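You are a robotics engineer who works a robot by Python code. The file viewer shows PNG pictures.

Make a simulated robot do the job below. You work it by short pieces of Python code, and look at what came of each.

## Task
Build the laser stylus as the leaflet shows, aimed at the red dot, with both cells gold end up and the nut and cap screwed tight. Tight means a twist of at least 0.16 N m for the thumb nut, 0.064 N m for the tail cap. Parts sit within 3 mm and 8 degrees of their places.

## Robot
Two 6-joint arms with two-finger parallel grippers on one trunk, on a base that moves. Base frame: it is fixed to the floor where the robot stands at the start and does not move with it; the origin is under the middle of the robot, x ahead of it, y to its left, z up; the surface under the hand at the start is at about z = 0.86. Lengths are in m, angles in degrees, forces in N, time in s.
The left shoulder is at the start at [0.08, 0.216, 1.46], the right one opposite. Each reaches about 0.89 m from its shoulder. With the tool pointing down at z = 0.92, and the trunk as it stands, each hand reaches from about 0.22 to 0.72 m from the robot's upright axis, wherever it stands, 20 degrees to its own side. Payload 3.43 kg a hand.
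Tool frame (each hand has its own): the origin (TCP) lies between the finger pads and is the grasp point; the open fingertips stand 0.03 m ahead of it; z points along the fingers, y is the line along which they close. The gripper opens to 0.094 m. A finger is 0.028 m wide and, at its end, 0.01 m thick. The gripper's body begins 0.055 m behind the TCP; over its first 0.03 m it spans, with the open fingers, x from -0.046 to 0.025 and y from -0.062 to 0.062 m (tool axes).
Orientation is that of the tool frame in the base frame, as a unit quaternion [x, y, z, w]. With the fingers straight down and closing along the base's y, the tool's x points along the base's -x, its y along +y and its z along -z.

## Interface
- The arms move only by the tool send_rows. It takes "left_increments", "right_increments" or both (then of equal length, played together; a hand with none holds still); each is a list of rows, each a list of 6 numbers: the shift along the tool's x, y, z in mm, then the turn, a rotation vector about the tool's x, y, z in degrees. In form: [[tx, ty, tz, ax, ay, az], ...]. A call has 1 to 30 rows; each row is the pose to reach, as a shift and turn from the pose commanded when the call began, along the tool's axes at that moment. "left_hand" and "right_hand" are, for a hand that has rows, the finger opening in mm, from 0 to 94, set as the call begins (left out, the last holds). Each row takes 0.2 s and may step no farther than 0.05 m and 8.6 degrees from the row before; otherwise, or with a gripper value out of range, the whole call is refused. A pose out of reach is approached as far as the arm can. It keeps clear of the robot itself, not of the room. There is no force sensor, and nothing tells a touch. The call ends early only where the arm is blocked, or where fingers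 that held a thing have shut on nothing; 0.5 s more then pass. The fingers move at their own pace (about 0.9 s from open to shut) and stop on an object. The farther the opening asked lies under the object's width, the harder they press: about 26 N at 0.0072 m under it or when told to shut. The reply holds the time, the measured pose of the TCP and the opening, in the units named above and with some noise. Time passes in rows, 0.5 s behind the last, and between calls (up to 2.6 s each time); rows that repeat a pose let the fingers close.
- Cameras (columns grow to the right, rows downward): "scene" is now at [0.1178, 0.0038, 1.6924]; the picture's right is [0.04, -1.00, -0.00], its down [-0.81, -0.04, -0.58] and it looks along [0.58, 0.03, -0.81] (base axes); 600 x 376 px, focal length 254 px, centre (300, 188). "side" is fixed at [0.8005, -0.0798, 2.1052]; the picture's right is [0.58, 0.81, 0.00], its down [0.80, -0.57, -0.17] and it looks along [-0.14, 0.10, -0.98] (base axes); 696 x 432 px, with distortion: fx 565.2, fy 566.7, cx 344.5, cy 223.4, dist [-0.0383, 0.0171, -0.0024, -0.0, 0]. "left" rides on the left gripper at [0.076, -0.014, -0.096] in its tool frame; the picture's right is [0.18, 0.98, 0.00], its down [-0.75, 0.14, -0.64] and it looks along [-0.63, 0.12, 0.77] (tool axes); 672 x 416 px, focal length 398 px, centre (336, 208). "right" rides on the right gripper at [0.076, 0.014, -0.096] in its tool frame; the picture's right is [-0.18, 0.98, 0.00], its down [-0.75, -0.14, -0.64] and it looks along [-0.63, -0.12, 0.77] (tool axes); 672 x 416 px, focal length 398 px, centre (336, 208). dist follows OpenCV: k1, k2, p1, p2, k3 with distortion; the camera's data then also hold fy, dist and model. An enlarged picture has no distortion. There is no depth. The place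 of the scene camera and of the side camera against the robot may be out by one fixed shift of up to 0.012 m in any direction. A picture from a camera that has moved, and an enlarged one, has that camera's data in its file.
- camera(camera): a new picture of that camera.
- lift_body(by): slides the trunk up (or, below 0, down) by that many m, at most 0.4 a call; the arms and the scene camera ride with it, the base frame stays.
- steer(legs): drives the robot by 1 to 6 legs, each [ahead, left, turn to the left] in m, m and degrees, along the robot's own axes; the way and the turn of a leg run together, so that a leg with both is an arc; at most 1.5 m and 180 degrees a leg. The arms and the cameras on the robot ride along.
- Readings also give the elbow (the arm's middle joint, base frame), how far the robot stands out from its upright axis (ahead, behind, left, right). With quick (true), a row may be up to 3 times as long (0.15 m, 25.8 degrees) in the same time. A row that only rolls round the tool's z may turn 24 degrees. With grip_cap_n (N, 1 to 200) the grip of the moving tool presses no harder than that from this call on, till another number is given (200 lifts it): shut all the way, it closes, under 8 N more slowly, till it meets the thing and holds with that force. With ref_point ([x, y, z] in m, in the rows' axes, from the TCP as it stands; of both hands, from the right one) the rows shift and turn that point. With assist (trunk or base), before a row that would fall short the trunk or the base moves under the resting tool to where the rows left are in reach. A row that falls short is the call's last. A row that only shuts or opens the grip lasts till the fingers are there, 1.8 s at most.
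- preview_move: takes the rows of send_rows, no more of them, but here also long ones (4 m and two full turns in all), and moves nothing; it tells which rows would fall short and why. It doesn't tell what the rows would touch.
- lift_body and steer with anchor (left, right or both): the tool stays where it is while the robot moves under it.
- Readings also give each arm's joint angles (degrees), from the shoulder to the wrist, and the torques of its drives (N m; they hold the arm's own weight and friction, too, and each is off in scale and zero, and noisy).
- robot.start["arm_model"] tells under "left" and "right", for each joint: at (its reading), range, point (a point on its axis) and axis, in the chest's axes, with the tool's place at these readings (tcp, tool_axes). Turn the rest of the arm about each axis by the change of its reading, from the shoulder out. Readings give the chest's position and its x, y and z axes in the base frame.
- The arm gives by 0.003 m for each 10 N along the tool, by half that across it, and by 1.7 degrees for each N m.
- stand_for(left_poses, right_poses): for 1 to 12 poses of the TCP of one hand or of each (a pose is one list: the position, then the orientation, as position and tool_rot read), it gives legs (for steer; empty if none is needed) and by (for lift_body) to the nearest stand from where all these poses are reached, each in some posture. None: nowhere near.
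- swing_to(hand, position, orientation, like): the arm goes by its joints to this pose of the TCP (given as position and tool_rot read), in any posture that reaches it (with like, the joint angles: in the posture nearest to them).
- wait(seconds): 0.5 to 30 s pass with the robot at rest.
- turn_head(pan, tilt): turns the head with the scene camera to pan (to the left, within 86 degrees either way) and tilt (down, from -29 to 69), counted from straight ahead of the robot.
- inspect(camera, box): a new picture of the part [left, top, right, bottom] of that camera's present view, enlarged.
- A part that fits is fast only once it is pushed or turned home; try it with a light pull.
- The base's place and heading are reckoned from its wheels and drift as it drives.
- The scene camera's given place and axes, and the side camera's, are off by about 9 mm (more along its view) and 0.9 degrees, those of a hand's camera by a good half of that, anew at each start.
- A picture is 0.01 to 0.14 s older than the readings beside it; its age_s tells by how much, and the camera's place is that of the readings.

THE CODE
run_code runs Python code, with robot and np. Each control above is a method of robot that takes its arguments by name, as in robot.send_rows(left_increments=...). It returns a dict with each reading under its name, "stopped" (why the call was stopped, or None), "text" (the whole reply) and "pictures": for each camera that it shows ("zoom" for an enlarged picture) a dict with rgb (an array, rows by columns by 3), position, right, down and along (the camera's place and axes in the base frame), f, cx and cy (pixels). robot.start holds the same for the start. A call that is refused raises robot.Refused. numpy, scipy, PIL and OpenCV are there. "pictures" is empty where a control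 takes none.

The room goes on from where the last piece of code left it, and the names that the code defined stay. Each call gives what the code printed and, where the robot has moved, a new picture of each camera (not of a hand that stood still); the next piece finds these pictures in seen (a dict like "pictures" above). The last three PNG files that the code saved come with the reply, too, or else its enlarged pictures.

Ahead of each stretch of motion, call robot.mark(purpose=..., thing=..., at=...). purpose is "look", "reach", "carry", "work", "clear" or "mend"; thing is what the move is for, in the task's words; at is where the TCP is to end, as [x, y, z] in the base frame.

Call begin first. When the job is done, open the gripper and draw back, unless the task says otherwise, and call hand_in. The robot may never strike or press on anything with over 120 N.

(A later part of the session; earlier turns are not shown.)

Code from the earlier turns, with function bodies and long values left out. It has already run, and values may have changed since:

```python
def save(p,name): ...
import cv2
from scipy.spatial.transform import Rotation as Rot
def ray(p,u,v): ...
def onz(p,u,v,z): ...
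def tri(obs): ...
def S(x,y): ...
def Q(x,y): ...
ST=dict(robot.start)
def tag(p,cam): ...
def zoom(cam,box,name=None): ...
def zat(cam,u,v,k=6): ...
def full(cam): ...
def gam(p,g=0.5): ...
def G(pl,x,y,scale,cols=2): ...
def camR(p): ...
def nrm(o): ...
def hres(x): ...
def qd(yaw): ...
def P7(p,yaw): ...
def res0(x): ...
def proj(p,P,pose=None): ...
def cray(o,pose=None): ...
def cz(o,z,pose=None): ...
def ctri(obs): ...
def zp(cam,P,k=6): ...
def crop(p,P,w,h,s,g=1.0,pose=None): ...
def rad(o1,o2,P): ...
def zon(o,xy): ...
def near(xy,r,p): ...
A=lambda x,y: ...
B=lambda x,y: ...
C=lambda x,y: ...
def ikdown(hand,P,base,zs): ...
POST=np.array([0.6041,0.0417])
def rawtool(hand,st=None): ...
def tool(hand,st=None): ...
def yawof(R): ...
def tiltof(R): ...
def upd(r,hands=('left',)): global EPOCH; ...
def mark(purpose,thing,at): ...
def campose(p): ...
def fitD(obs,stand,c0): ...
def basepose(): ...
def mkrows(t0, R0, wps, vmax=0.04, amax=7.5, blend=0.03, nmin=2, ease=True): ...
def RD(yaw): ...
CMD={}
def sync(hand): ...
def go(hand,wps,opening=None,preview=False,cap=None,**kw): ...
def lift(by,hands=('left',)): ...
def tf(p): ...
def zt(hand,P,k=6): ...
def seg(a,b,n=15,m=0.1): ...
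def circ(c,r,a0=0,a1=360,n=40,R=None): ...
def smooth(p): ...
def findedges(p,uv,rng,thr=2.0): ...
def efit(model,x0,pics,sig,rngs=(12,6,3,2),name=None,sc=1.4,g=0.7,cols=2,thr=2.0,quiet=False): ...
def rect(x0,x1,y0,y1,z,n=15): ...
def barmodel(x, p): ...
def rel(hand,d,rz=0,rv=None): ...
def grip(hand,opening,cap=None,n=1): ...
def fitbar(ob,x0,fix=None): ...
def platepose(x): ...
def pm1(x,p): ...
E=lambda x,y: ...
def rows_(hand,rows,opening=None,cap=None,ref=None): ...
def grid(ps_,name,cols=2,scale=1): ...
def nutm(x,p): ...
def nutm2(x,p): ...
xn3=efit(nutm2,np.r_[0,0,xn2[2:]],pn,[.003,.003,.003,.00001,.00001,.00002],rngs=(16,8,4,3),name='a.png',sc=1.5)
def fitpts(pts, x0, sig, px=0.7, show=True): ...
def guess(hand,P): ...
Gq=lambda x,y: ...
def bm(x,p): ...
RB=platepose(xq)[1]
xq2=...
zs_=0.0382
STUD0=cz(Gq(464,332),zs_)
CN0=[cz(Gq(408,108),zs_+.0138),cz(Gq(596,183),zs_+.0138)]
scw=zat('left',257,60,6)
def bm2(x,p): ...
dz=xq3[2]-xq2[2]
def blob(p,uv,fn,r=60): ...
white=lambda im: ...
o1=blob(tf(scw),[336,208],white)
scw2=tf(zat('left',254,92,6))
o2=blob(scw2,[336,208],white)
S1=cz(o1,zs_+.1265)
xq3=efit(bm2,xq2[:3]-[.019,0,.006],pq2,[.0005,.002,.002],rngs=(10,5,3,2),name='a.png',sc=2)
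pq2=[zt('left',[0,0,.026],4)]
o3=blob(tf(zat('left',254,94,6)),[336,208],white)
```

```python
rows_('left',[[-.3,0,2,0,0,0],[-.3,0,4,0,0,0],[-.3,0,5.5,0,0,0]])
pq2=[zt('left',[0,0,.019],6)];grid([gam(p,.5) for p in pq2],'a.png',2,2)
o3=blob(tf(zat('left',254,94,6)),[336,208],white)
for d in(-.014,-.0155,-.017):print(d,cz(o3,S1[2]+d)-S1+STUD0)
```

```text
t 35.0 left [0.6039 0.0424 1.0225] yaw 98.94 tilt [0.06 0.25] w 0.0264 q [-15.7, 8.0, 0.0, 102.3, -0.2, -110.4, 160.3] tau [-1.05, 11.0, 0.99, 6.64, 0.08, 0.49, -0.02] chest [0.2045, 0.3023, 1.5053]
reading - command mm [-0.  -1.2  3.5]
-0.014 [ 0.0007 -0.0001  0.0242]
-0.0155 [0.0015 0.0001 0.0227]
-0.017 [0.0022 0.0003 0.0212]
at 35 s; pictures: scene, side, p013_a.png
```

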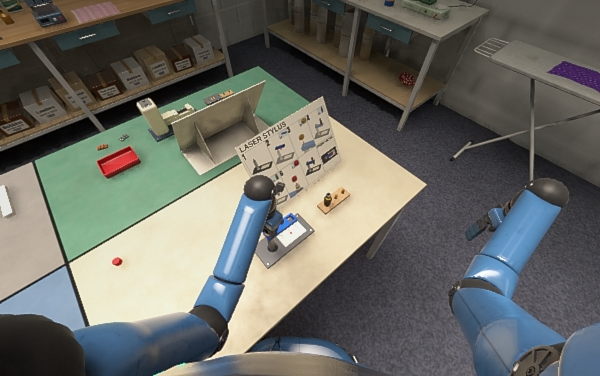

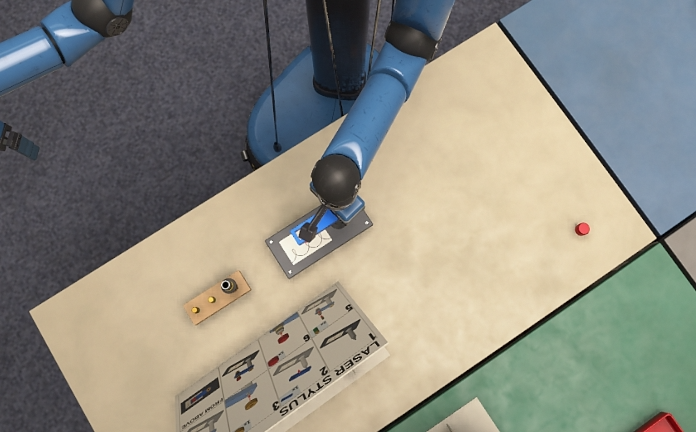

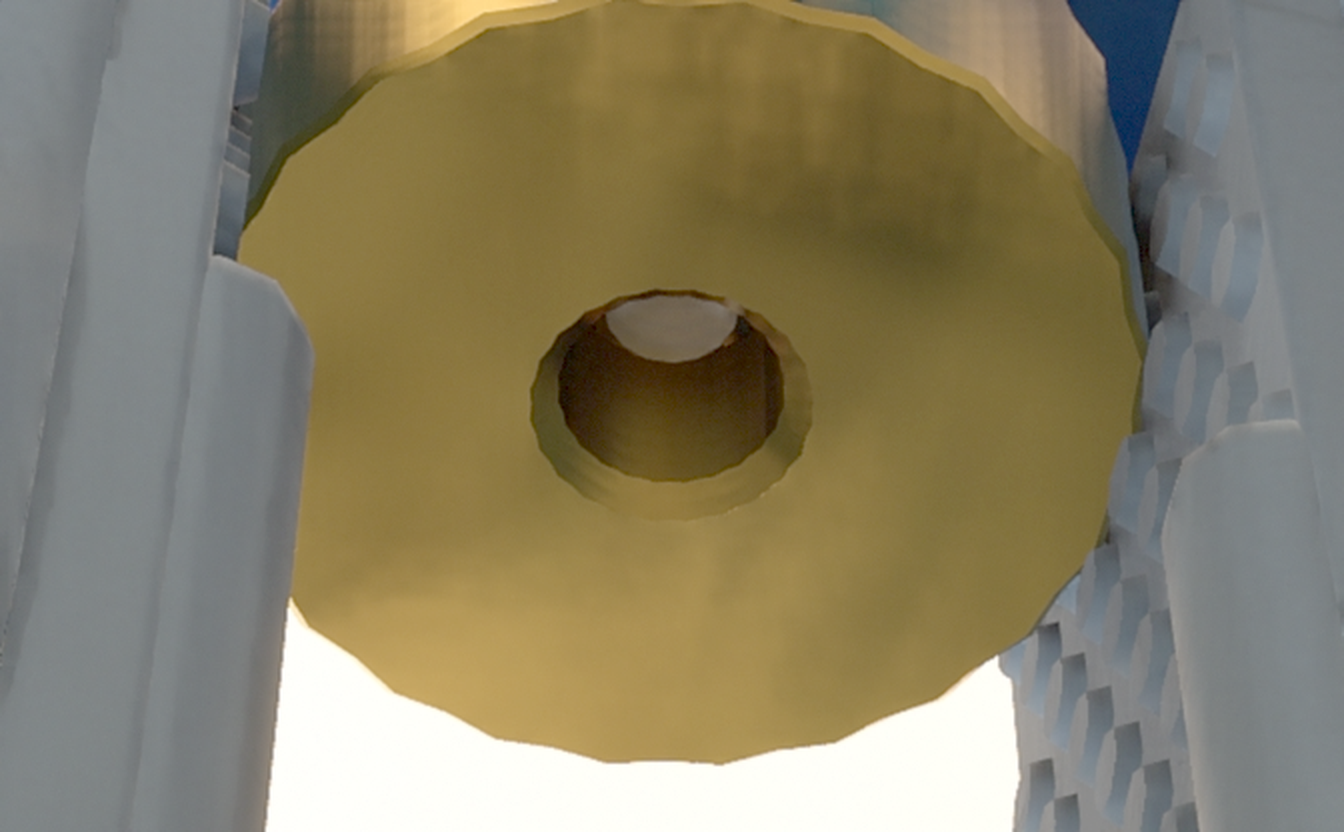

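```python
def studdepth(z0,name='a.png'):
    p=zt('left',[0,0,.019],6)
    x=efit(lambda x,p:[circ(x[:3],.00202,110,250,30)],[.0005,.0001,z0],[p],[.00001,.0003,.003],rngs=(14,8,4,2),name=name,sc=1.5,g=.5,quiet=True);print('stud top z_tool',(x*1000).round(2));return x[2]
sz=studdepth(0.0238,None)
def screw(hand,deg,dz,step=22,ref=None,cap=None,opening=None):
    n=int(np.ceil(abs(deg)/step));rows=[[0,0,dz*(i+1)/n,0,0,deg*(i+1)/n] for i in range(n)]
    a={hand+'_increments':rows}
    if ref is not None:a['ref_point']=[float(v_) for v_ in ref]
    if cap is not None:a['grip_cap_n']=cap
    if opening is not None:a[hand+'_hand']=opening
    r=upd(robot.send_rows(**a),(hand,));rf=np.zeros(3) if ref is None else np.array(ref)
    CMD[hand]=rel(hand,rf-Rot.from_euler('z',deg,degrees=True).apply(rf)+[0,0,dz/1000],deg)
    print('reading - command mm',(1000*(tool(hand)[0]-CMD[hand][0])).round(1),'yaw cmd %.2f'%yawof(CMD[hand][1]));return r
mark('work','thumb nut',[*POST,1.018])
try: screw('left',110,0.8,ref=[0.0004,0.0001,0])
except robot.Refused as e: print('refused',e)
sz=studdepth(sz-0.0005)
```

```text
stud top z_tool [ 0.5   0.07 24.02]
t 36.4 left [0.6038 0.0415 1.0231] yaw -10.85 tilt [ 0.2  -0.25] w 0.0264 q [-15.6, 7.9, 0.0, 102.3, -0.1, -109.9, 50.6] tau [-1.92, 8.54, 0.93, 6.4, 0.27, -0.14, -0.01] chest [0.2042, 0.3021, 1.5052]
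reading - command mm [-0.4 -1.5  4.9] yaw cmd -11.00
stud top z_tool [ 0.5   0.04 23.66]
at 36 s; pictures: scene, left, side, p014_a.png
```

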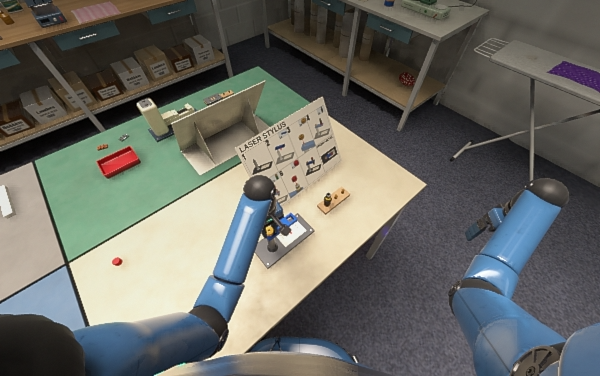

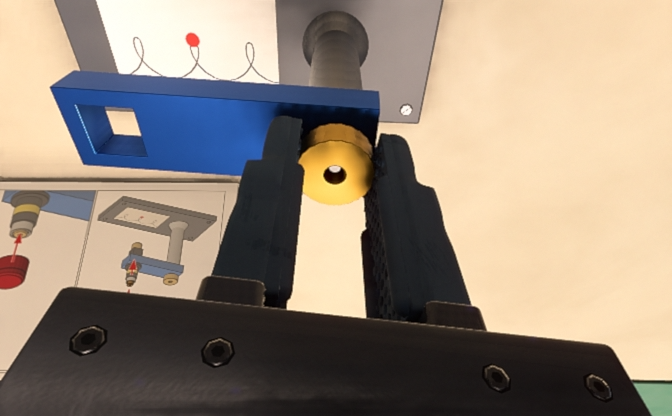

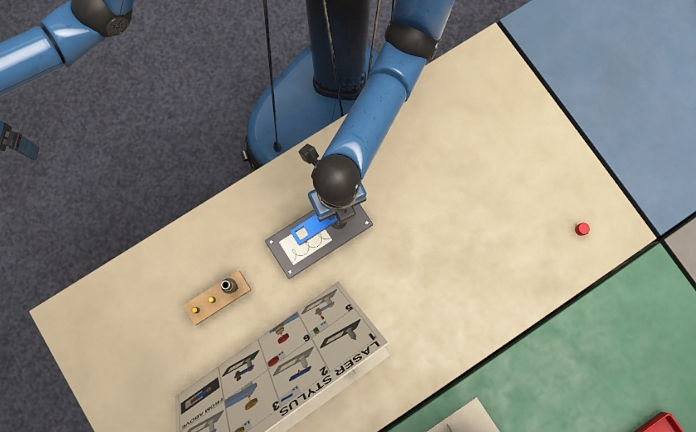

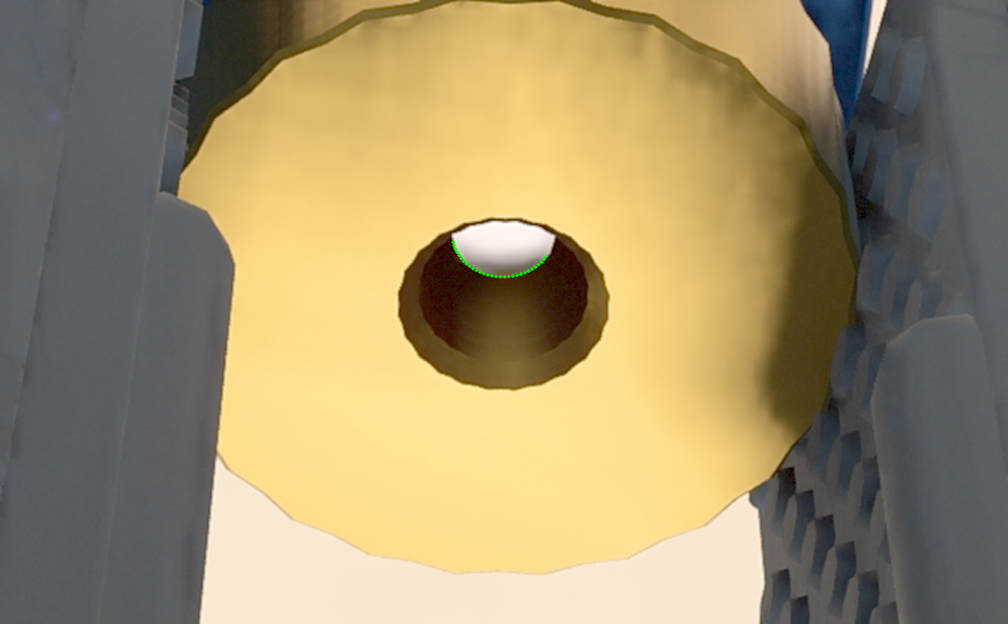

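```python
screw('left',110,0.3,ref=[0.0004,0.0001,0])
sz=studdepth(sz-0.0005)
```

```text
t 37.9 left [0.603  0.0401 1.0229] yaw -120.93 tilt [ 0.06 -0.1 ] w 0.0264 q [-15.7, 8.1, 0.0, 102.0, 0.1, -109.9, -59.4] tau [-1.12, 8.02, 1.02, 4.72, -0.54, 0.36, -0.01] chest [0.2044, 0.3018, 1.5054]
reading - command mm [-0.6 -2.8  5. ] yaw cmd -121.00
stud top z_tool [ 0.5   0.08 23.32]
at 38 s; pictures: scene, left, side, p015_a.png
```

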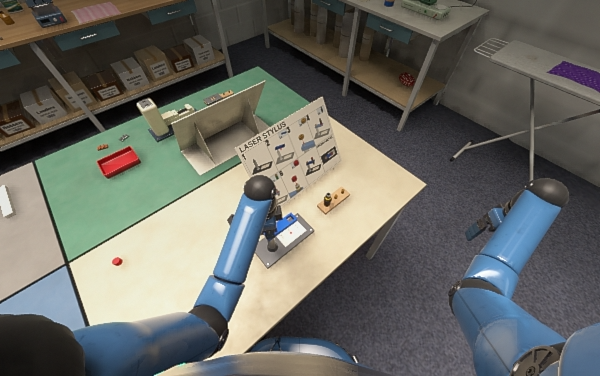

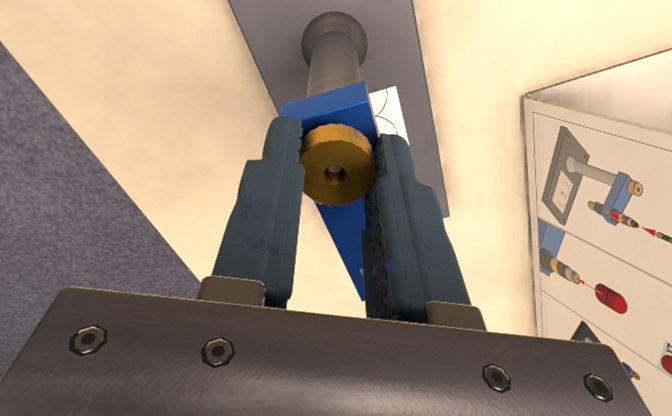

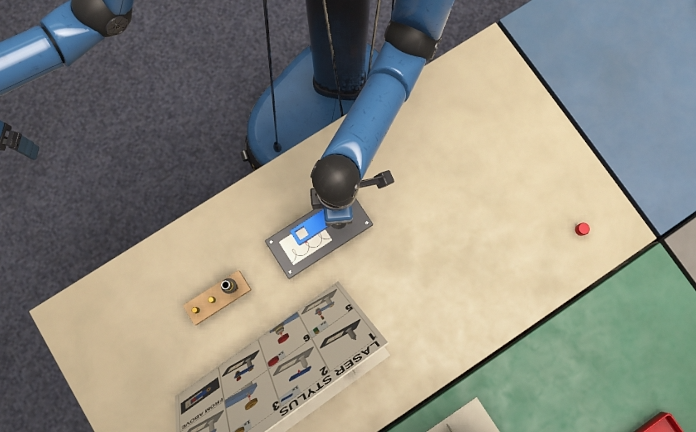

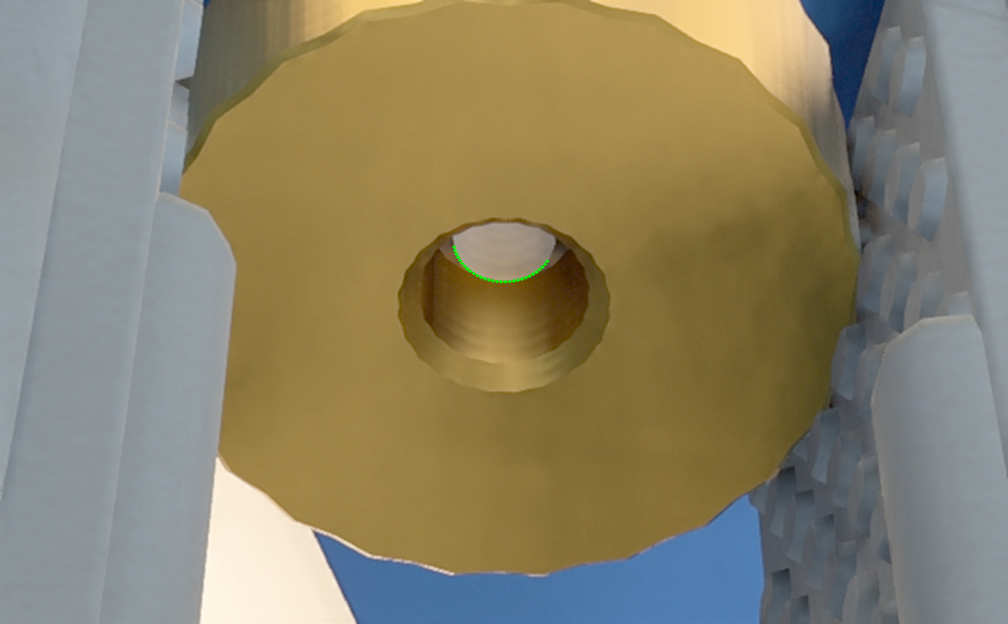

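```python
def nutstate(z0,zn=0.0188,name='a.png',xn=0.0005):
    p=zt('left',[0,0,.023],4.5)
    def m(x,p): return [circ(x[:3],.01362,125,225,64),circ(x[:3],.0041,0,350,36),circ(x[:3]+[0,0,.01147],.01362,-55,45,48),circ([x[0],x[1],x[3]],.00202,110,250,20)]
    x=efit(m,[xn,.0001,zn,z0],[p],[.001,.001,.001,.002],rngs=(8,4,3),name=name,sc=1.5,g=.5,quiet=True);print('nut',(x*1000).round(2),'stud below top %.2f'%(1000*(x[3]-x[2])));return x
ns=nutstate(sz)
vv=[crop(zp('scene',[*POST,0.99]),[*POST,0.99],900,700,7,.6)];grid(vv,'b.png')
```

```text
nut [ 0.58  0.06 18.67 23.19] stud below top 4.52
at 38 s; pictures: p016_a.png, p017_b.png
```

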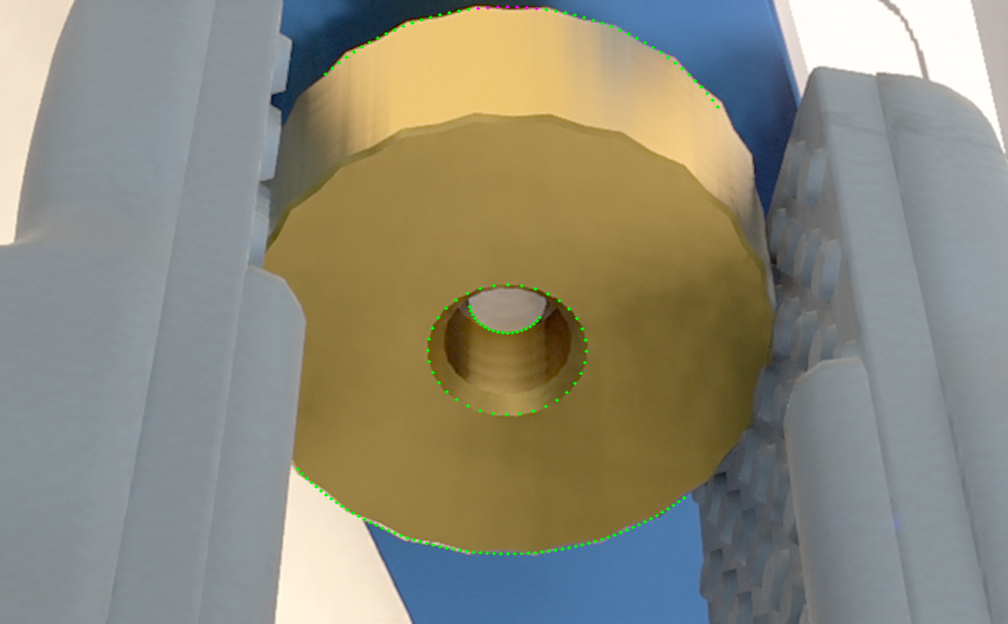

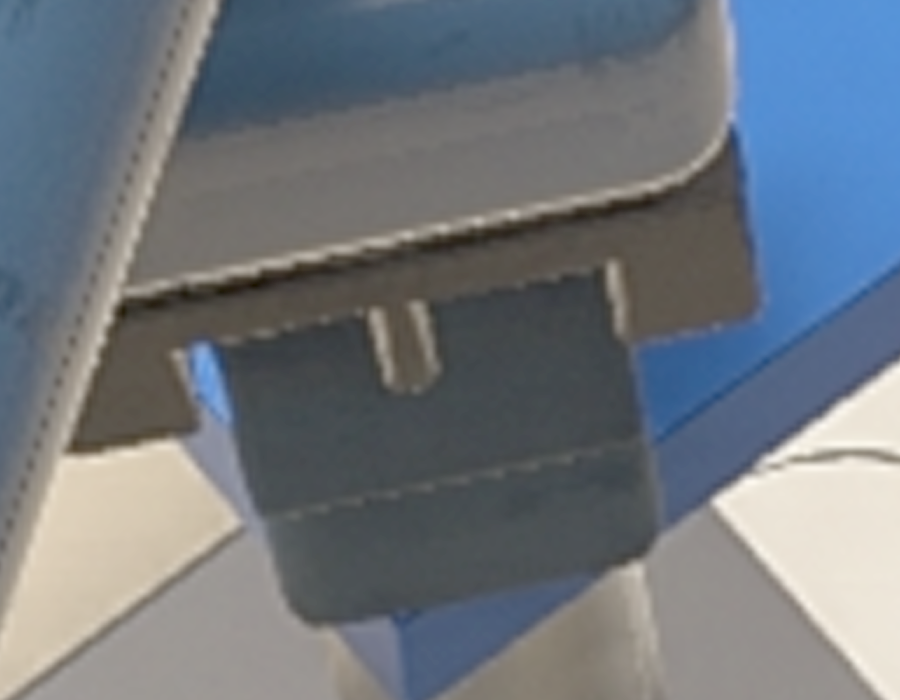

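```python
screw('left',107,-0.5,ref=[0.0005,0.0001,0])
ns=nutstate(ns[3]-.0003,ns[2])
```

```text
t 39.2 left [0.6024 0.0424 1.0217] yaw 132.25 tilt [-0.2  -0.16] w 0.0264 q [-15.5, 8.0, 0.0, 102.1, 0.3, -110.2, -166.4] tau [-0.88, 9.65, 1.05, 6.49, -0.25, 0.25, 0.01] chest [0.2049, 0.3015, 1.5053]
reading - command mm [-1.3 -1.3  3.3] yaw cmd 132.00
nut [ 0.42  0.09 18.97 23.11] stud below top 4.14
at 39 s; pictures: scene, left, side, p018_a.png
```

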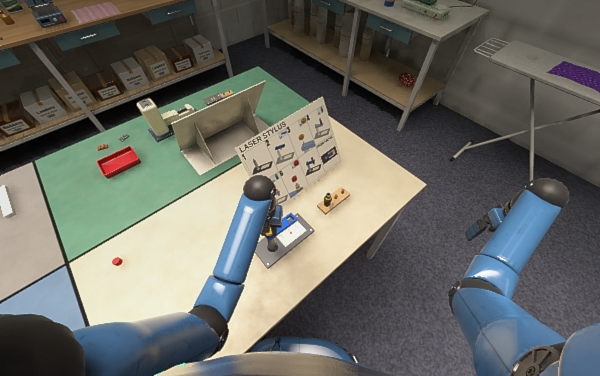

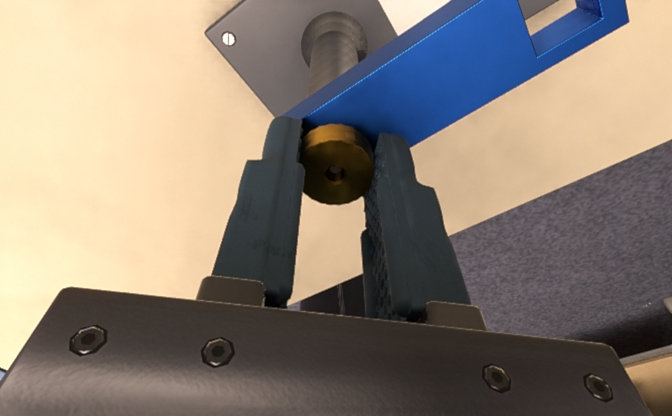

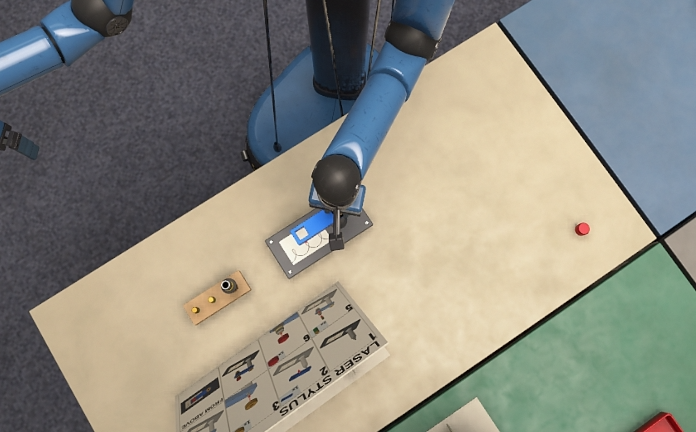

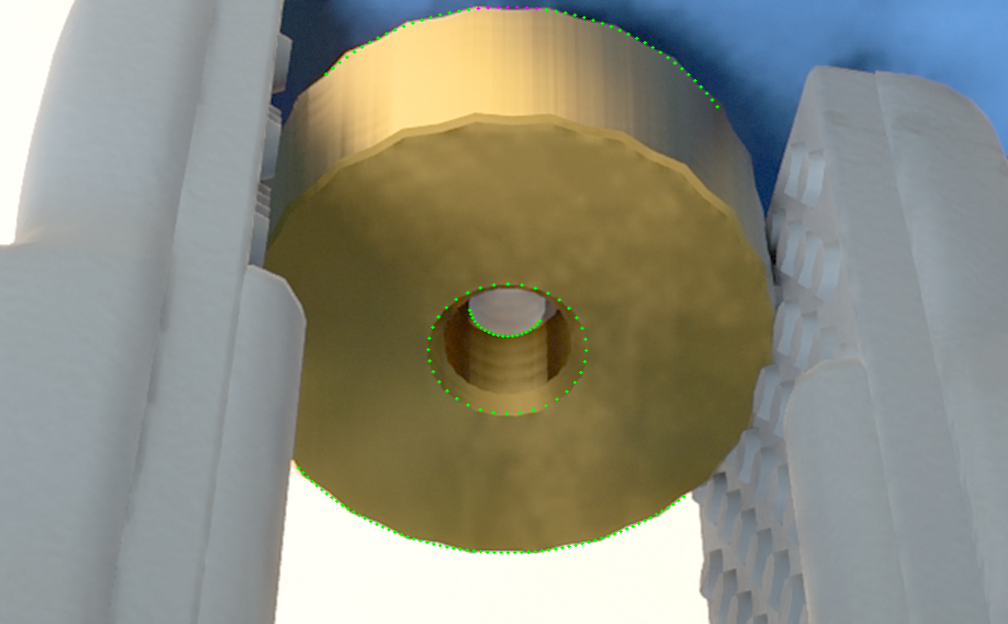

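```python
def rewind(hand,deg,d=(0,0,0),step=23.6):
    n=int(np.ceil(abs(deg)/step));rows=[[d[0]*(i+1)/n,d[1]*(i+1)/n,d[2]*(i+1)/n,0,0,-deg*(i+1)/n] for i in range(n)]
    return rows_(hand,rows)
grip('left',38)
rewind('left',330,(0.45,0.1,-1.3))
ns=nutstate(ns[3],ns[2],xn=0)
vv=[crop(zp('scene',[*POST,0.99]),[*POST,0.99],900,700,7,.6)];grid(vv,'b.png')
```

```text
t 40.0 left [0.6043 0.0417 1.0205] yaw 131.68 tilt [-0.26 -0.01] w 0.0383 q [-15.6, 7.9, 0.0, 101.9, 0.2, -109.8, -166.8] tau [-1.29, 11.0, 0.94, 7.77, 0.0, 0.04, 0.03] chest [0.2049, 0.3003, 1.5059]
t 43.2 left [0.6045 0.0412 1.0216] yaw 102.04 tilt [0.16 0.01] w 0.0383 q [-15.7, 7.9, 0.0, 102.1, -0.2, -110.1, 163.4] tau [-0.79, 11.73, 1.03, 7.39, 0.04, -0.04, 0.03] chest [0.2048, 0.3006, 1.5059]
reading - command mm [ 0.7 -2.1  1.9]
nut [ 0.28  0.33 18.43 22.62] stud below top 4.20
at 43 s; pictures: scene, left, side, p019_a.png, p020_b.png
```

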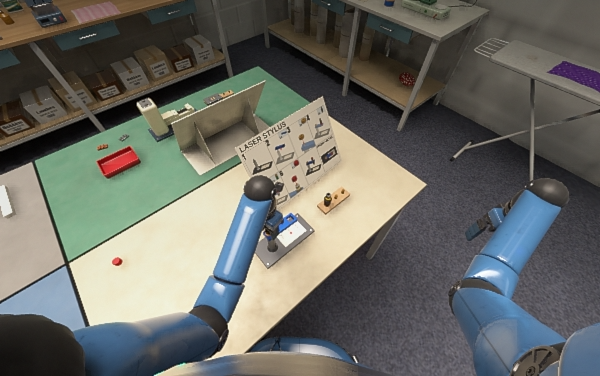

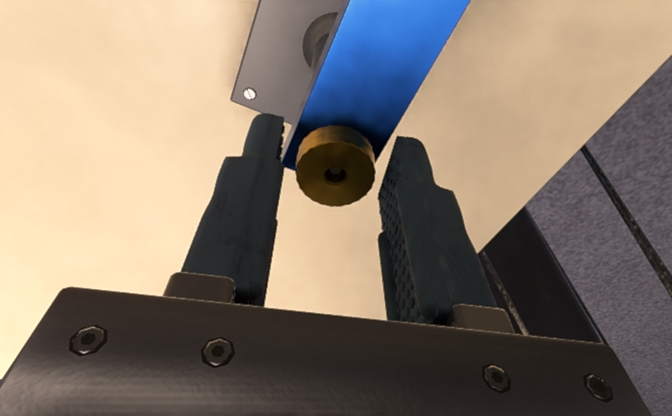

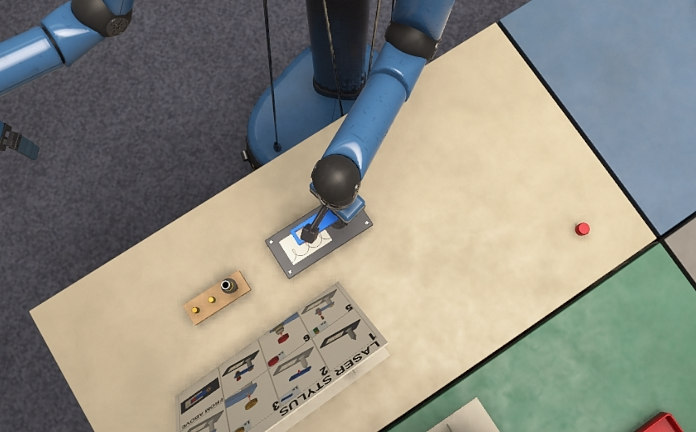

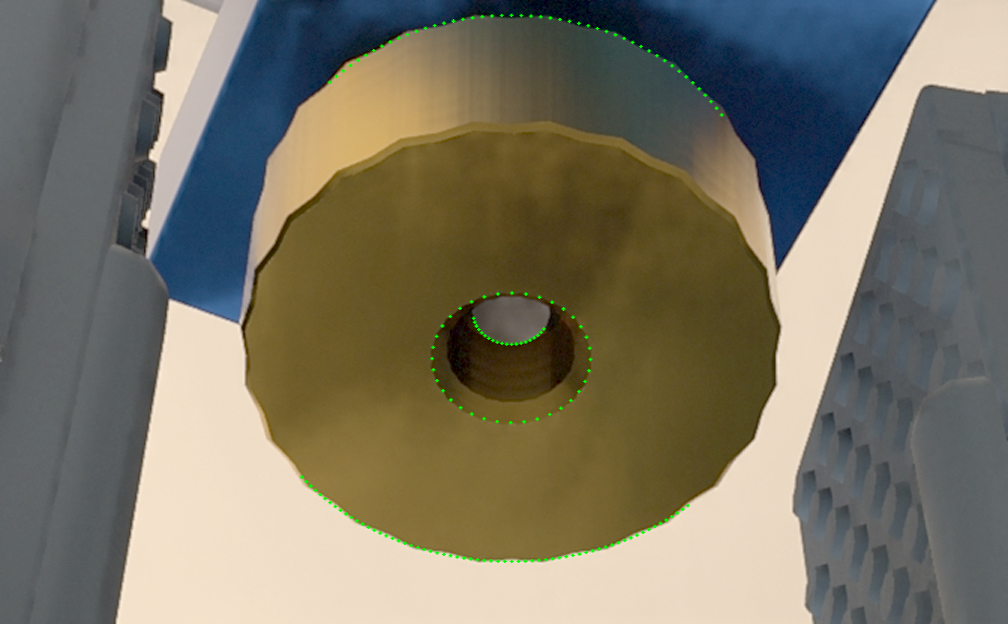

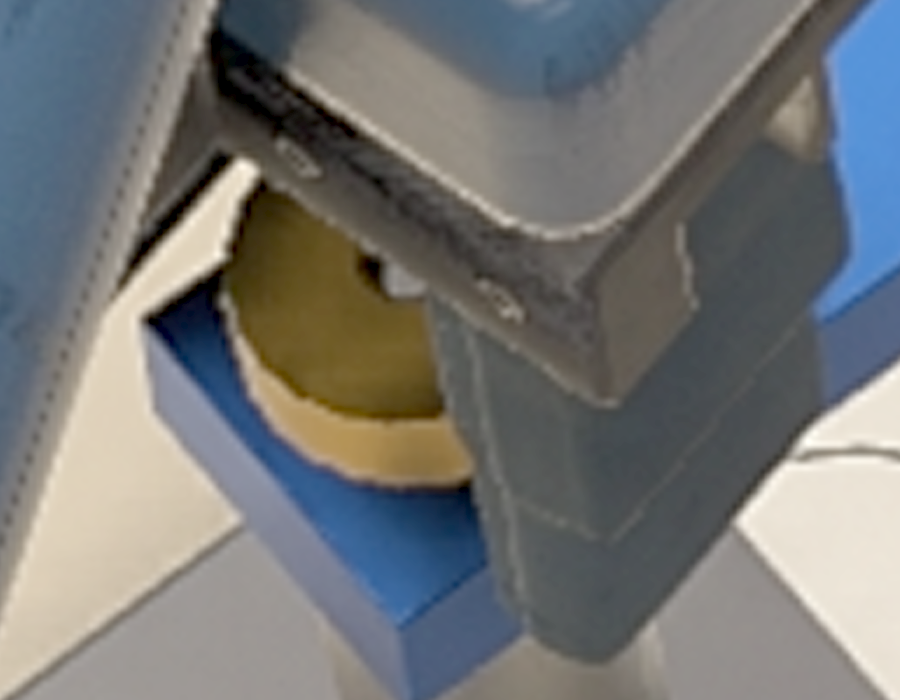

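```python
grip('left',0,cap=14)
def turn_until(hand,total,chunk,pitch,lim,statefn):
    done=0
    while done<total-1:
        d=min(chunk,total-done);r=screw(hand,d,pitch*d/360);done+=d
        statefn()
        if r['stopped'] or abs(ST[hand+'_joint torques'][6]-0.03)>lim: print('torque rise after',done);return True
    return False
def sf():
    global ns
    ns=nutstate(ns[3]-.0003,ns[2],xn=ns[0])
turn_until('left',330,110,1.0,0.1,sf)
```

```text
t 44.5 left [0.6041 0.0417 1.0201] yaw 102.11 tilt [0.15 0.18] w 0.0265 q [-15.7, 8.1, 0.0, 101.9, -0.1, -110.2, 163.5] tau [-1.95, 12.05, 1.01, 7.16, -0.09, 0.13, 0.08] chest [0.2046, 0.3006, 1.5059]
t 46.0 left [0.6042 0.0417 1.0197] yaw -8.33 tilt [0. 0.] w 0.0265 q [-15.7, 7.9, 0.0, 102.1, 0.0, -110.0, 53.1] tau [-1.33, 10.34, 1.08, 6.77, 0.2, -0.34, -0.04] chest [0.2053, 0.3003, 1.5059]
reading - command mm [ 0.3 -1.6  0.3] yaw cmd -8.00
nut [-0.24  0.06 18.39 22.26] stud below top 3.87
t 47.3 left [0.6042 0.0416 1.0216] yaw -118.10 tilt [-0.1  -0.06] w 0.0265 q [-15.5, 8.0, 0.0, 102.0, 0.2, -109.9, -56.7] tau [-0.15, 11.0, 1.01, 7.17, -0.47, -0.19, 0.04] chest [0.2034, 0.3013, 1.5059]
reading - command mm [ 0.3 -1.7  2.5] yaw cmd -118.00
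nut [-0.17  0.02 18.25 21.88] stud below top 3.62
t 48.7 left [0.6041 0.0416 1.0213] yaw 132.04 tilt [0.05 0.1 ] w 0.0265 q [-15.8, 8.0, 0.0, 101.8, -0.2, -110.0, -166.5] tau [-1.06, 11.55, 0.9, 6.9, 0.02, 0.13, 0.03] chest [0.2039, 0.3017, 1.5062]
reading - command mm [ 0.2 -1.7  2.5] yaw cmd 132.00
nut [-0.4   0.08 18.66 21.89] stud below top 3.23
at 49 s; pictures: scene, left, side, p021_a.png, p022_a.png, p023_a.png
```

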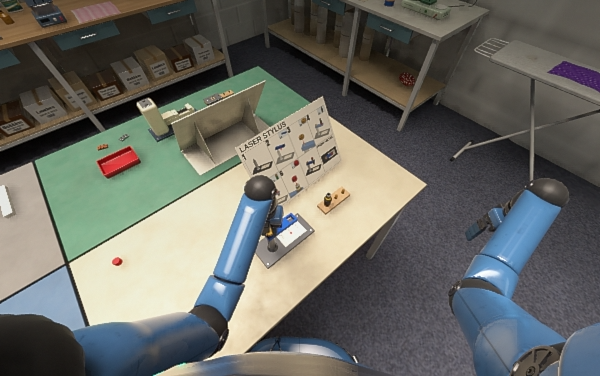

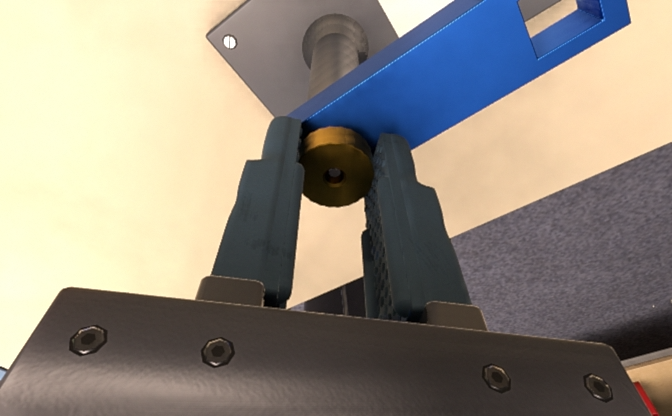

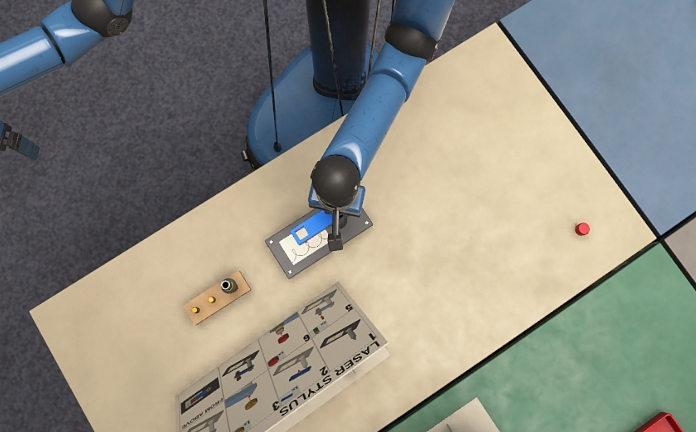

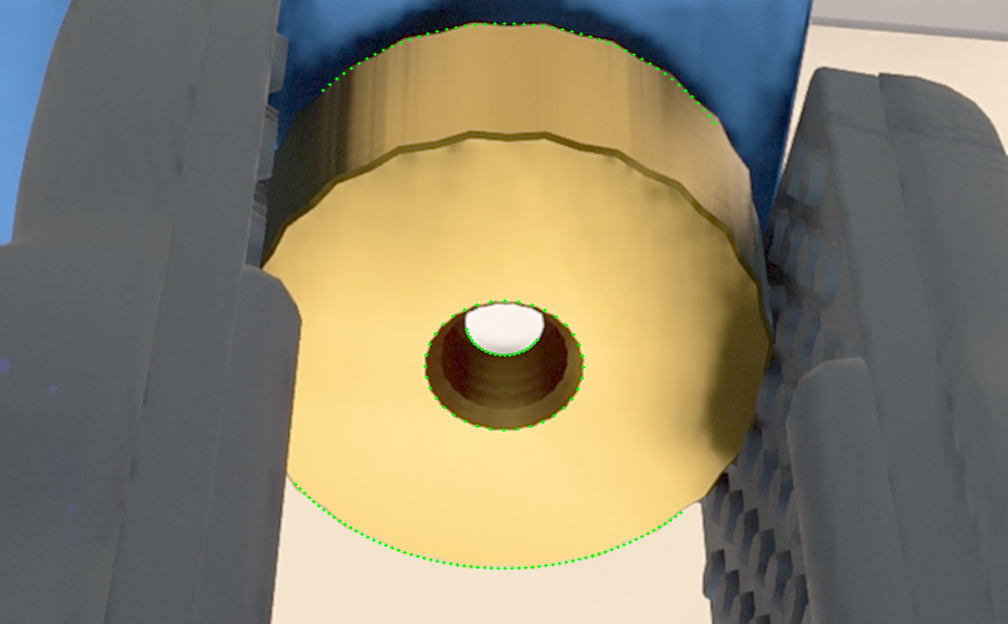

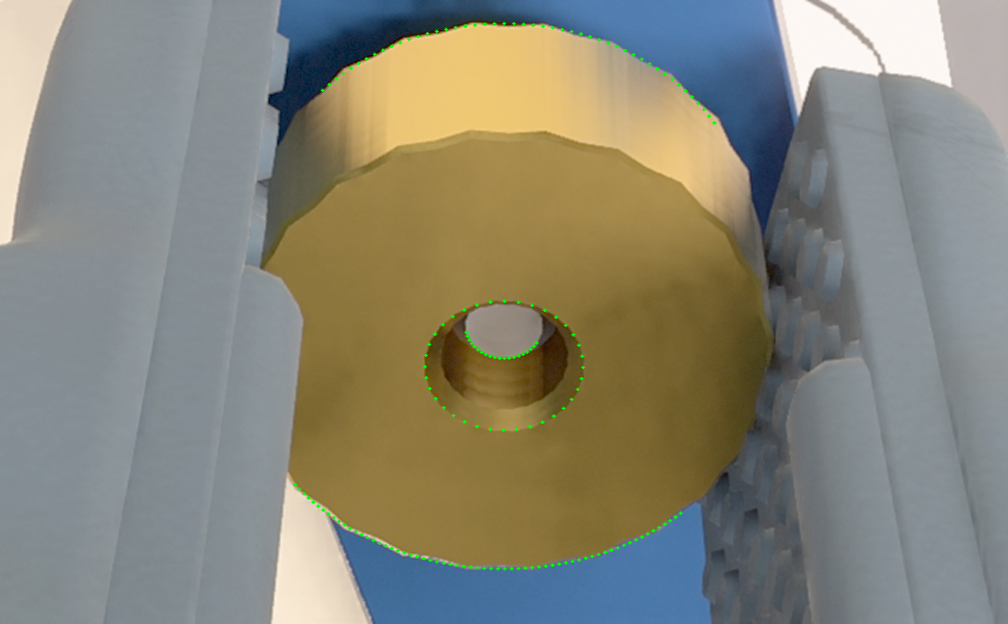

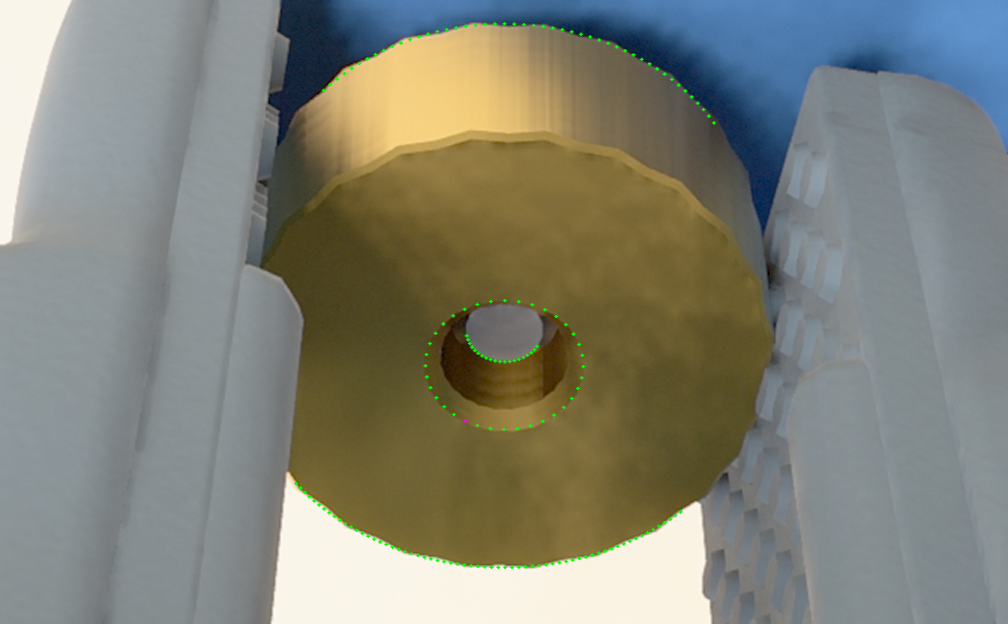

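```python
def sf():
    global ns
    ns=nutstate(ns[3]-.0003,ns[2],xn=ns[0],name=None)
grip('left',36)
rewind('left',330,(0,0,-0.3))
grip('left',0)
turn_until('left',330,110,1.0,0.12,sf)
ns=nutstate(ns[3],ns[2],xn=ns[0])
```

```text
t 49.7 left [0.6031 0.0414 1.0214] yaw 132.04 tilt [-0.01  0.26] w 0.0355 q [-15.8, 8.1, 0.0, 101.7, -0.2, -110.0, -166.5] tau [-1.26, 11.71, 0.91, 7.65, -0.01, 0.02, 0.04] chest [0.2039, 0.3016, 1.5062]
t 53.0 left [0.6034 0.0414 1.021 ] yaw 102.36 tilt [-0.1   0.23] w 0.0355 q [-15.7, 8.1, 0.0, 101.7, -0.1, -110.0, 163.7] tau [-1.45, 12.05, 0.94, 7.37, -0.12, 0.04, 0.03] chest [0.204, 0.3015, 1.5062]
reading - command mm [-0.4 -1.9  1.9]
t 53.9 left [0.6032 0.0415 1.0213] yaw 101.79 tilt [-0.01  0.16] w 0.0265 q [-15.7, 8.1, 0.0, 101.6, -0.1, -110.0, 163.3] tau [-1.29, 11.76, 1.1, 6.93, 0.07, 0.1, 0.05] chest [0.2039, 0.3018, 1.5063]
t 55.3 left [0.6033 0.0417 1.0209] yaw -7.98 tilt [ 0.11 -0.01] w 0.0265 q [-15.7, 7.8, 0.0, 102.0, -0.1, -109.7, 53.5] tau [-2.62, 10.47, 0.86, 6.64, 0.4, -0.5, 0.01] chest [0.2055, 0.2999, 1.5062]
reading - command mm [-0.6 -1.7  2.1] yaw cmd -8.00
nut [-0.3   0.03 17.87 20.79] stud below top 2.93
t 56.7 left [0.6028 0.0427 1.0194] yaw -118.10 tilt [-0.04 -0.16] w 0.0265 q [-15.5, 7.7, 0.0, 102.1, 0.2, -109.7, -56.8] tau [-0.6, 10.57, 0.85, 7.32, -0.14, -0.54, -0.03] chest [0.2057, 0.2996, 1.5062]
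reading - command mm [-1.1 -0.6  0.9] yaw cmd -118.00
nut [-0.28  0.04 17.8  20.49] stud below top 2.69
t 58.3 left [0.6028 0.0427 1.0191] yaw 131.89 tilt [0. 0.] w 0.0265 q [-15.6, 7.8, 0.0, 101.9, 0.0, -109.7, -166.8] tau [-0.66, 9.39, 1.04, 7.13, -0.32, -0.5, 0.0] chest [0.2055, 0.2999, 1.5062]
reading - command mm [-1.1 -0.6  0.9] yaw cmd 132.00
nut [-0.48  0.11 18.17 20.48] stud below top 2.31
nut [-0.48  0.11 18.17 20.48] stud below top 2.31
at 58 s; pictures: scene, side, p024_a.png
```

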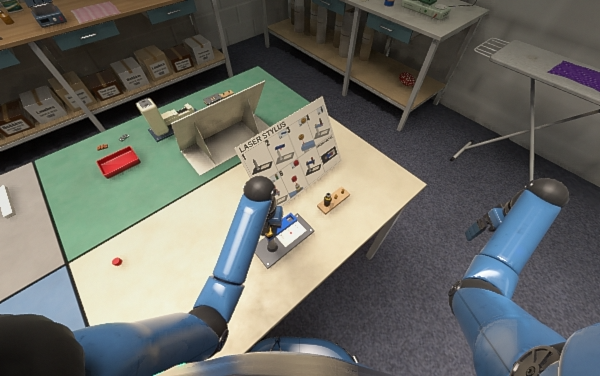

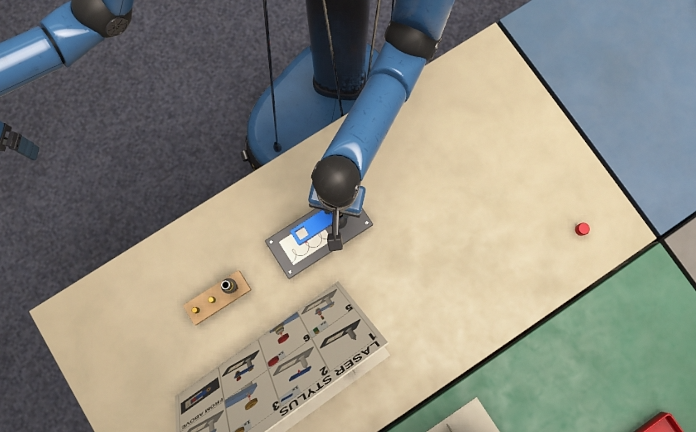

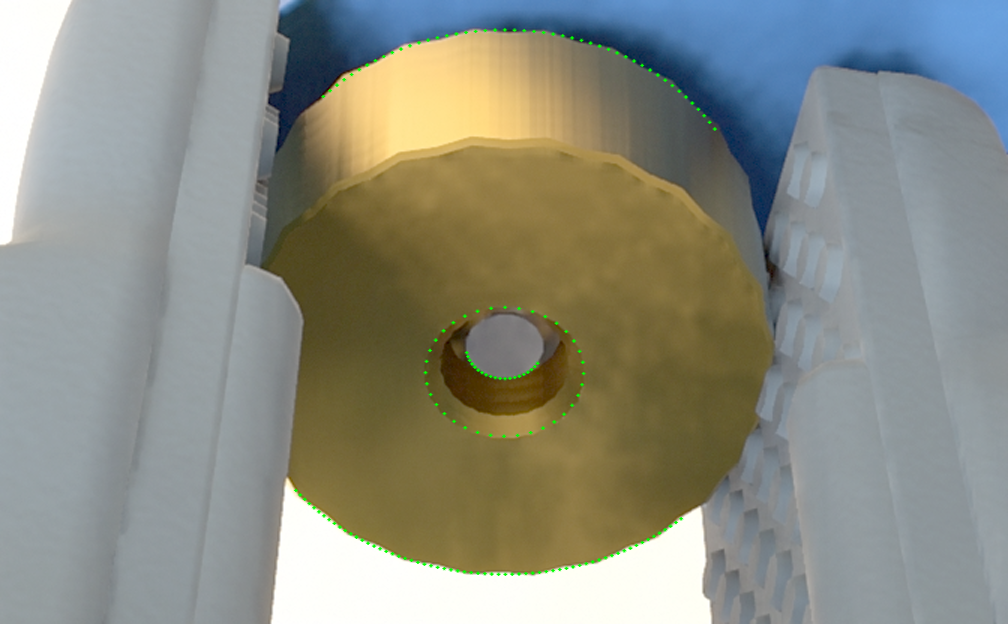

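```python
grip('left',36)
rewind('left',330,(0.25,0,-1.0))
grip('left',0)
turn_until('left',330,110,1.0,0.12,sf)
ns=nutstate(ns[3],ns[2],xn=ns[0])
```

```text
t 58.9 left [0.6038 0.0427 1.0184] yaw 132.14 tilt [-0.05 -0.1 ] w 0.0357 q [-15.5, 7.7, 0.0, 102.0, 0.0, -109.6, -166.7] tau [-1.2, 11.29, 0.96, 7.8, -0.01, 0.08, 0.06] chest [0.2044, 0.3031, 1.5067]
t 62.3 left [0.6036 0.0425 1.0208] yaw 101.95 tilt [-0.15 -0.18] w 0.0357 q [-15.5, 7.9, 0.0, 102.2, 0.2, -110.0, 163.1] tau [-1.63, 11.93, 1.0, 7.68, -0.07, -0.07, 0.0] chest [0.2044, 0.3026, 1.5067]
reading - command mm [-0.5 -0.6  1.6]
t 63.3 left [0.6033 0.0422 1.0205] yaw 101.88 tilt [-0.23 -0.1 ] w 0.0267 q [-15.4, 7.9, 0.0, 102.1, 0.2, -110.0, 163.1] tau [-0.07, 11.06, 1.09, 7.65, -0.35, 0.04, 0.01] chest [0.2038, 0.3017, 1.5062]
t 64.8 left [0.6043 0.0418 1.0205] yaw -8.33 tilt [0. 0.] w 0.0268 q [-15.7, 8.0, 0.0, 102.0, -0.1, -110.0, 53.1] tau [-1.81, 10.33, 1.12, 6.67, 0.18, -0.47, -0.01] chest [0.2051, 0.3011, 1.5072]
reading - command mm [ 0.2 -1.3  1.6] yaw cmd -8.00
nut [-2.89  0.49 23.27 22.74] stud below top -0.52
t 66.1 left [0.6039 0.0416 1.0202] yaw -118.10 tilt [-0.04 -0.16] w 0.0268 q [-15.5, 7.9, 0.0, 102.0, 0.1, -109.7, -56.7] tau [-0.5, 10.56, 0.88, 7.64, -0.3, -0.21, 0.1] chest [0.2032, 0.3021, 1.5071]
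reading - command mm [-0.2 -1.5  1.6] yaw cmd -118.00
nut [ 0.1   0.03 19.63 18.58] stud below top -1.05
t 67.5 left [0.6039 0.0423 1.0219] yaw 131.99 tilt [-0.21  0.1 ] w 0.0268 q [-15.7, 8.0, 0.0, 101.8, 0.0, -110.0, -166.6] tau [-1.37, 11.17, 1.05, 7.3, 0.1, 0.2, 0.08] chest [0.2045, 0.3017, 1.5055]
reading - command mm [-0.2 -0.8  3.7] yaw cmd 132.00
nut [-0.11  0.1  20.03 18.89] stud below top -1.14
nut [-0.11  0.1  20.03 18.9 ] stud below top -1.14
at 68 s; pictures: scene, side, p025_a.png
```

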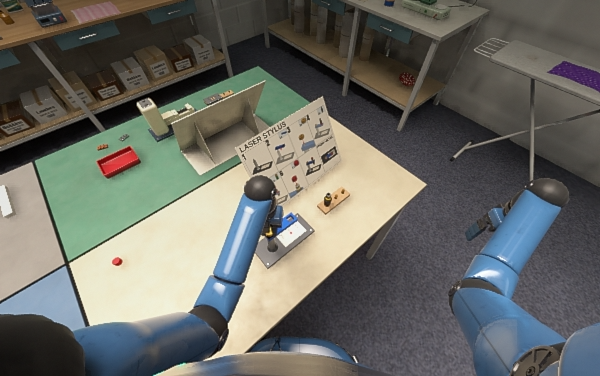

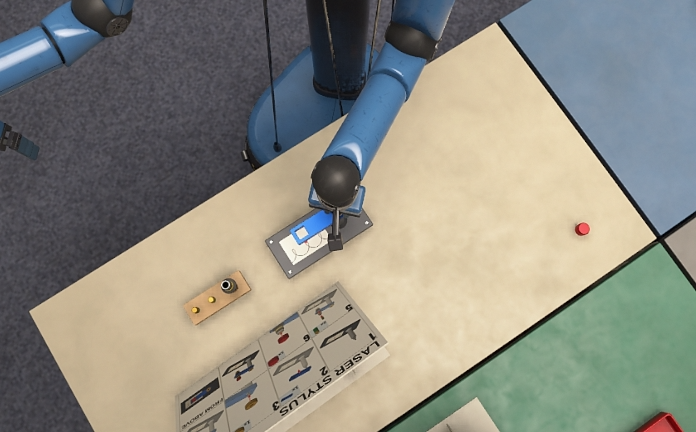

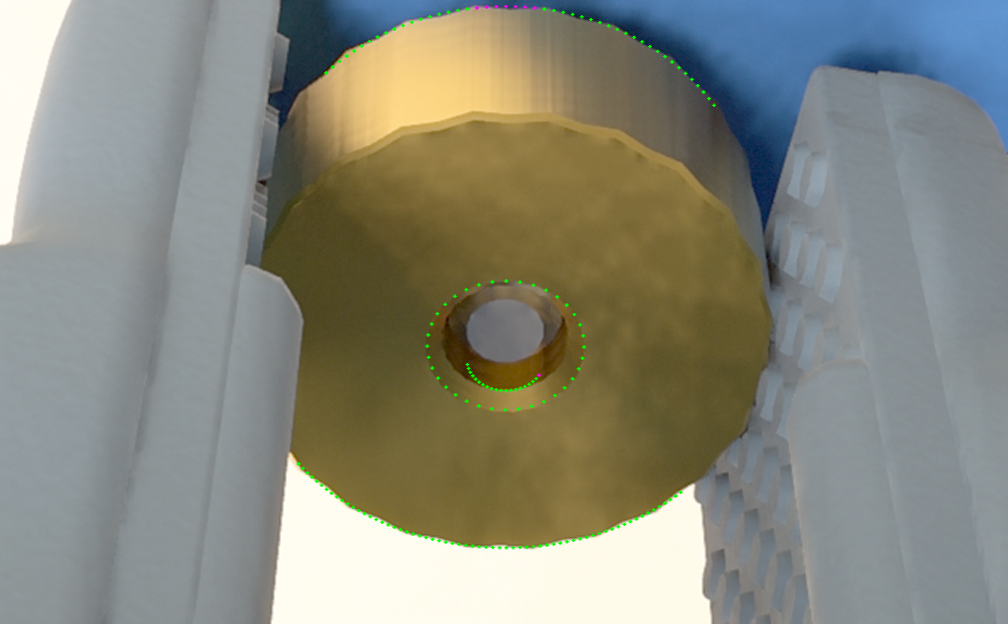

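```python
ns=nutstate(ns[2]+.0014,ns[2],xn=ns[0],name=None)
grip('left',36)
rewind('left',330,(0,0,0.3))
grip('left',0)
ns=nutstate(ns[3]-.0005,ns[2]-.0005,xn=0,name=None)
turn_until('left',330,110,1.0,0.12,sf)
ns=nutstate(ns[3],ns[2],xn=ns[0])
```

```text
nut [-0.1   0.09 20.02 21.35] stud below top 1.33
t 68.6 left [0.6028 0.0423 1.0204] yaw 131.99 tilt [-0.21  0.1 ] w 0.0356 q [-15.7, 8.0, 0.0, 101.6, 0.0, -109.8, -166.5] tau [-1.29, 11.82, 0.83, 7.46, -0.05, 0.01, 0.04] chest [0.2044, 0.3015, 1.5055]
t 71.8 left [0.6033 0.0424 1.0182] yaw 101.95 tilt [-0.09  0.07] w 0.0356 q [-15.6, 7.8, 0.0, 101.8, 0.1, -109.7, 163.4] tau [-1.33, 10.98, 1.11, 7.74, -0.13, -0.01, 0.06] chest [0.2045, 0.3015, 1.5055]
reading - command mm [-0.8 -0.8  0.3]
t 73.0 left [0.6036 0.0423 1.0178] yaw 102.04 tilt [-0.09  0.07] w 0.0269 q [-15.6, 7.8, 0.0, 101.8, 0.1, -109.6, 163.5] tau [-1.57, 11.35, 0.83, 7.71, 0.11, -0.26, 0.05] chest [0.2051, 0.3013, 1.5072]
nut [-0.16  0.09 18.51 19.89] stud below top 1.38
t 74.3 left [0.6039 0.0421 1.0177] yaw -7.75 tilt [ 0.11 -0.01] w 0.0269 q [-15.7, 7.7, 0.0, 101.8, -0.1, -109.4, 53.7] tau [-1.75, 11.0, 1.1, 7.58, 0.21, -0.43, -0.09] chest [0.2051, 0.3012, 1.5072]
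reading - command mm [-0.2 -1.   0.1] yaw cmd -8.00
nut [ 0.    0.06 18.19 19.29] stud below top 1.11
t 75.8 left [0.6038 0.0426 1.0179] yaw -117.75 tilt [0. 0.] w 0.0273 q [-15.7, 7.8, 0.0, 101.7, -0.1, -109.5, -56.3] tau [-2.11, 11.58, 1.0, 7.23, 0.19, 0.02, -0.14] chest [0.2056, 0.3017, 1.5065]
reading - command mm [-0.3 -0.5  0.6] yaw cmd -118.00
nut [-0.93  0.14 18.44 19.55] stud below top 1.11
torque rise after 220
nut [-0.92  0.13 18.43 19.54] stud below top 1.11
at 76 s; pictures: scene, left, side, p026_a.png
```

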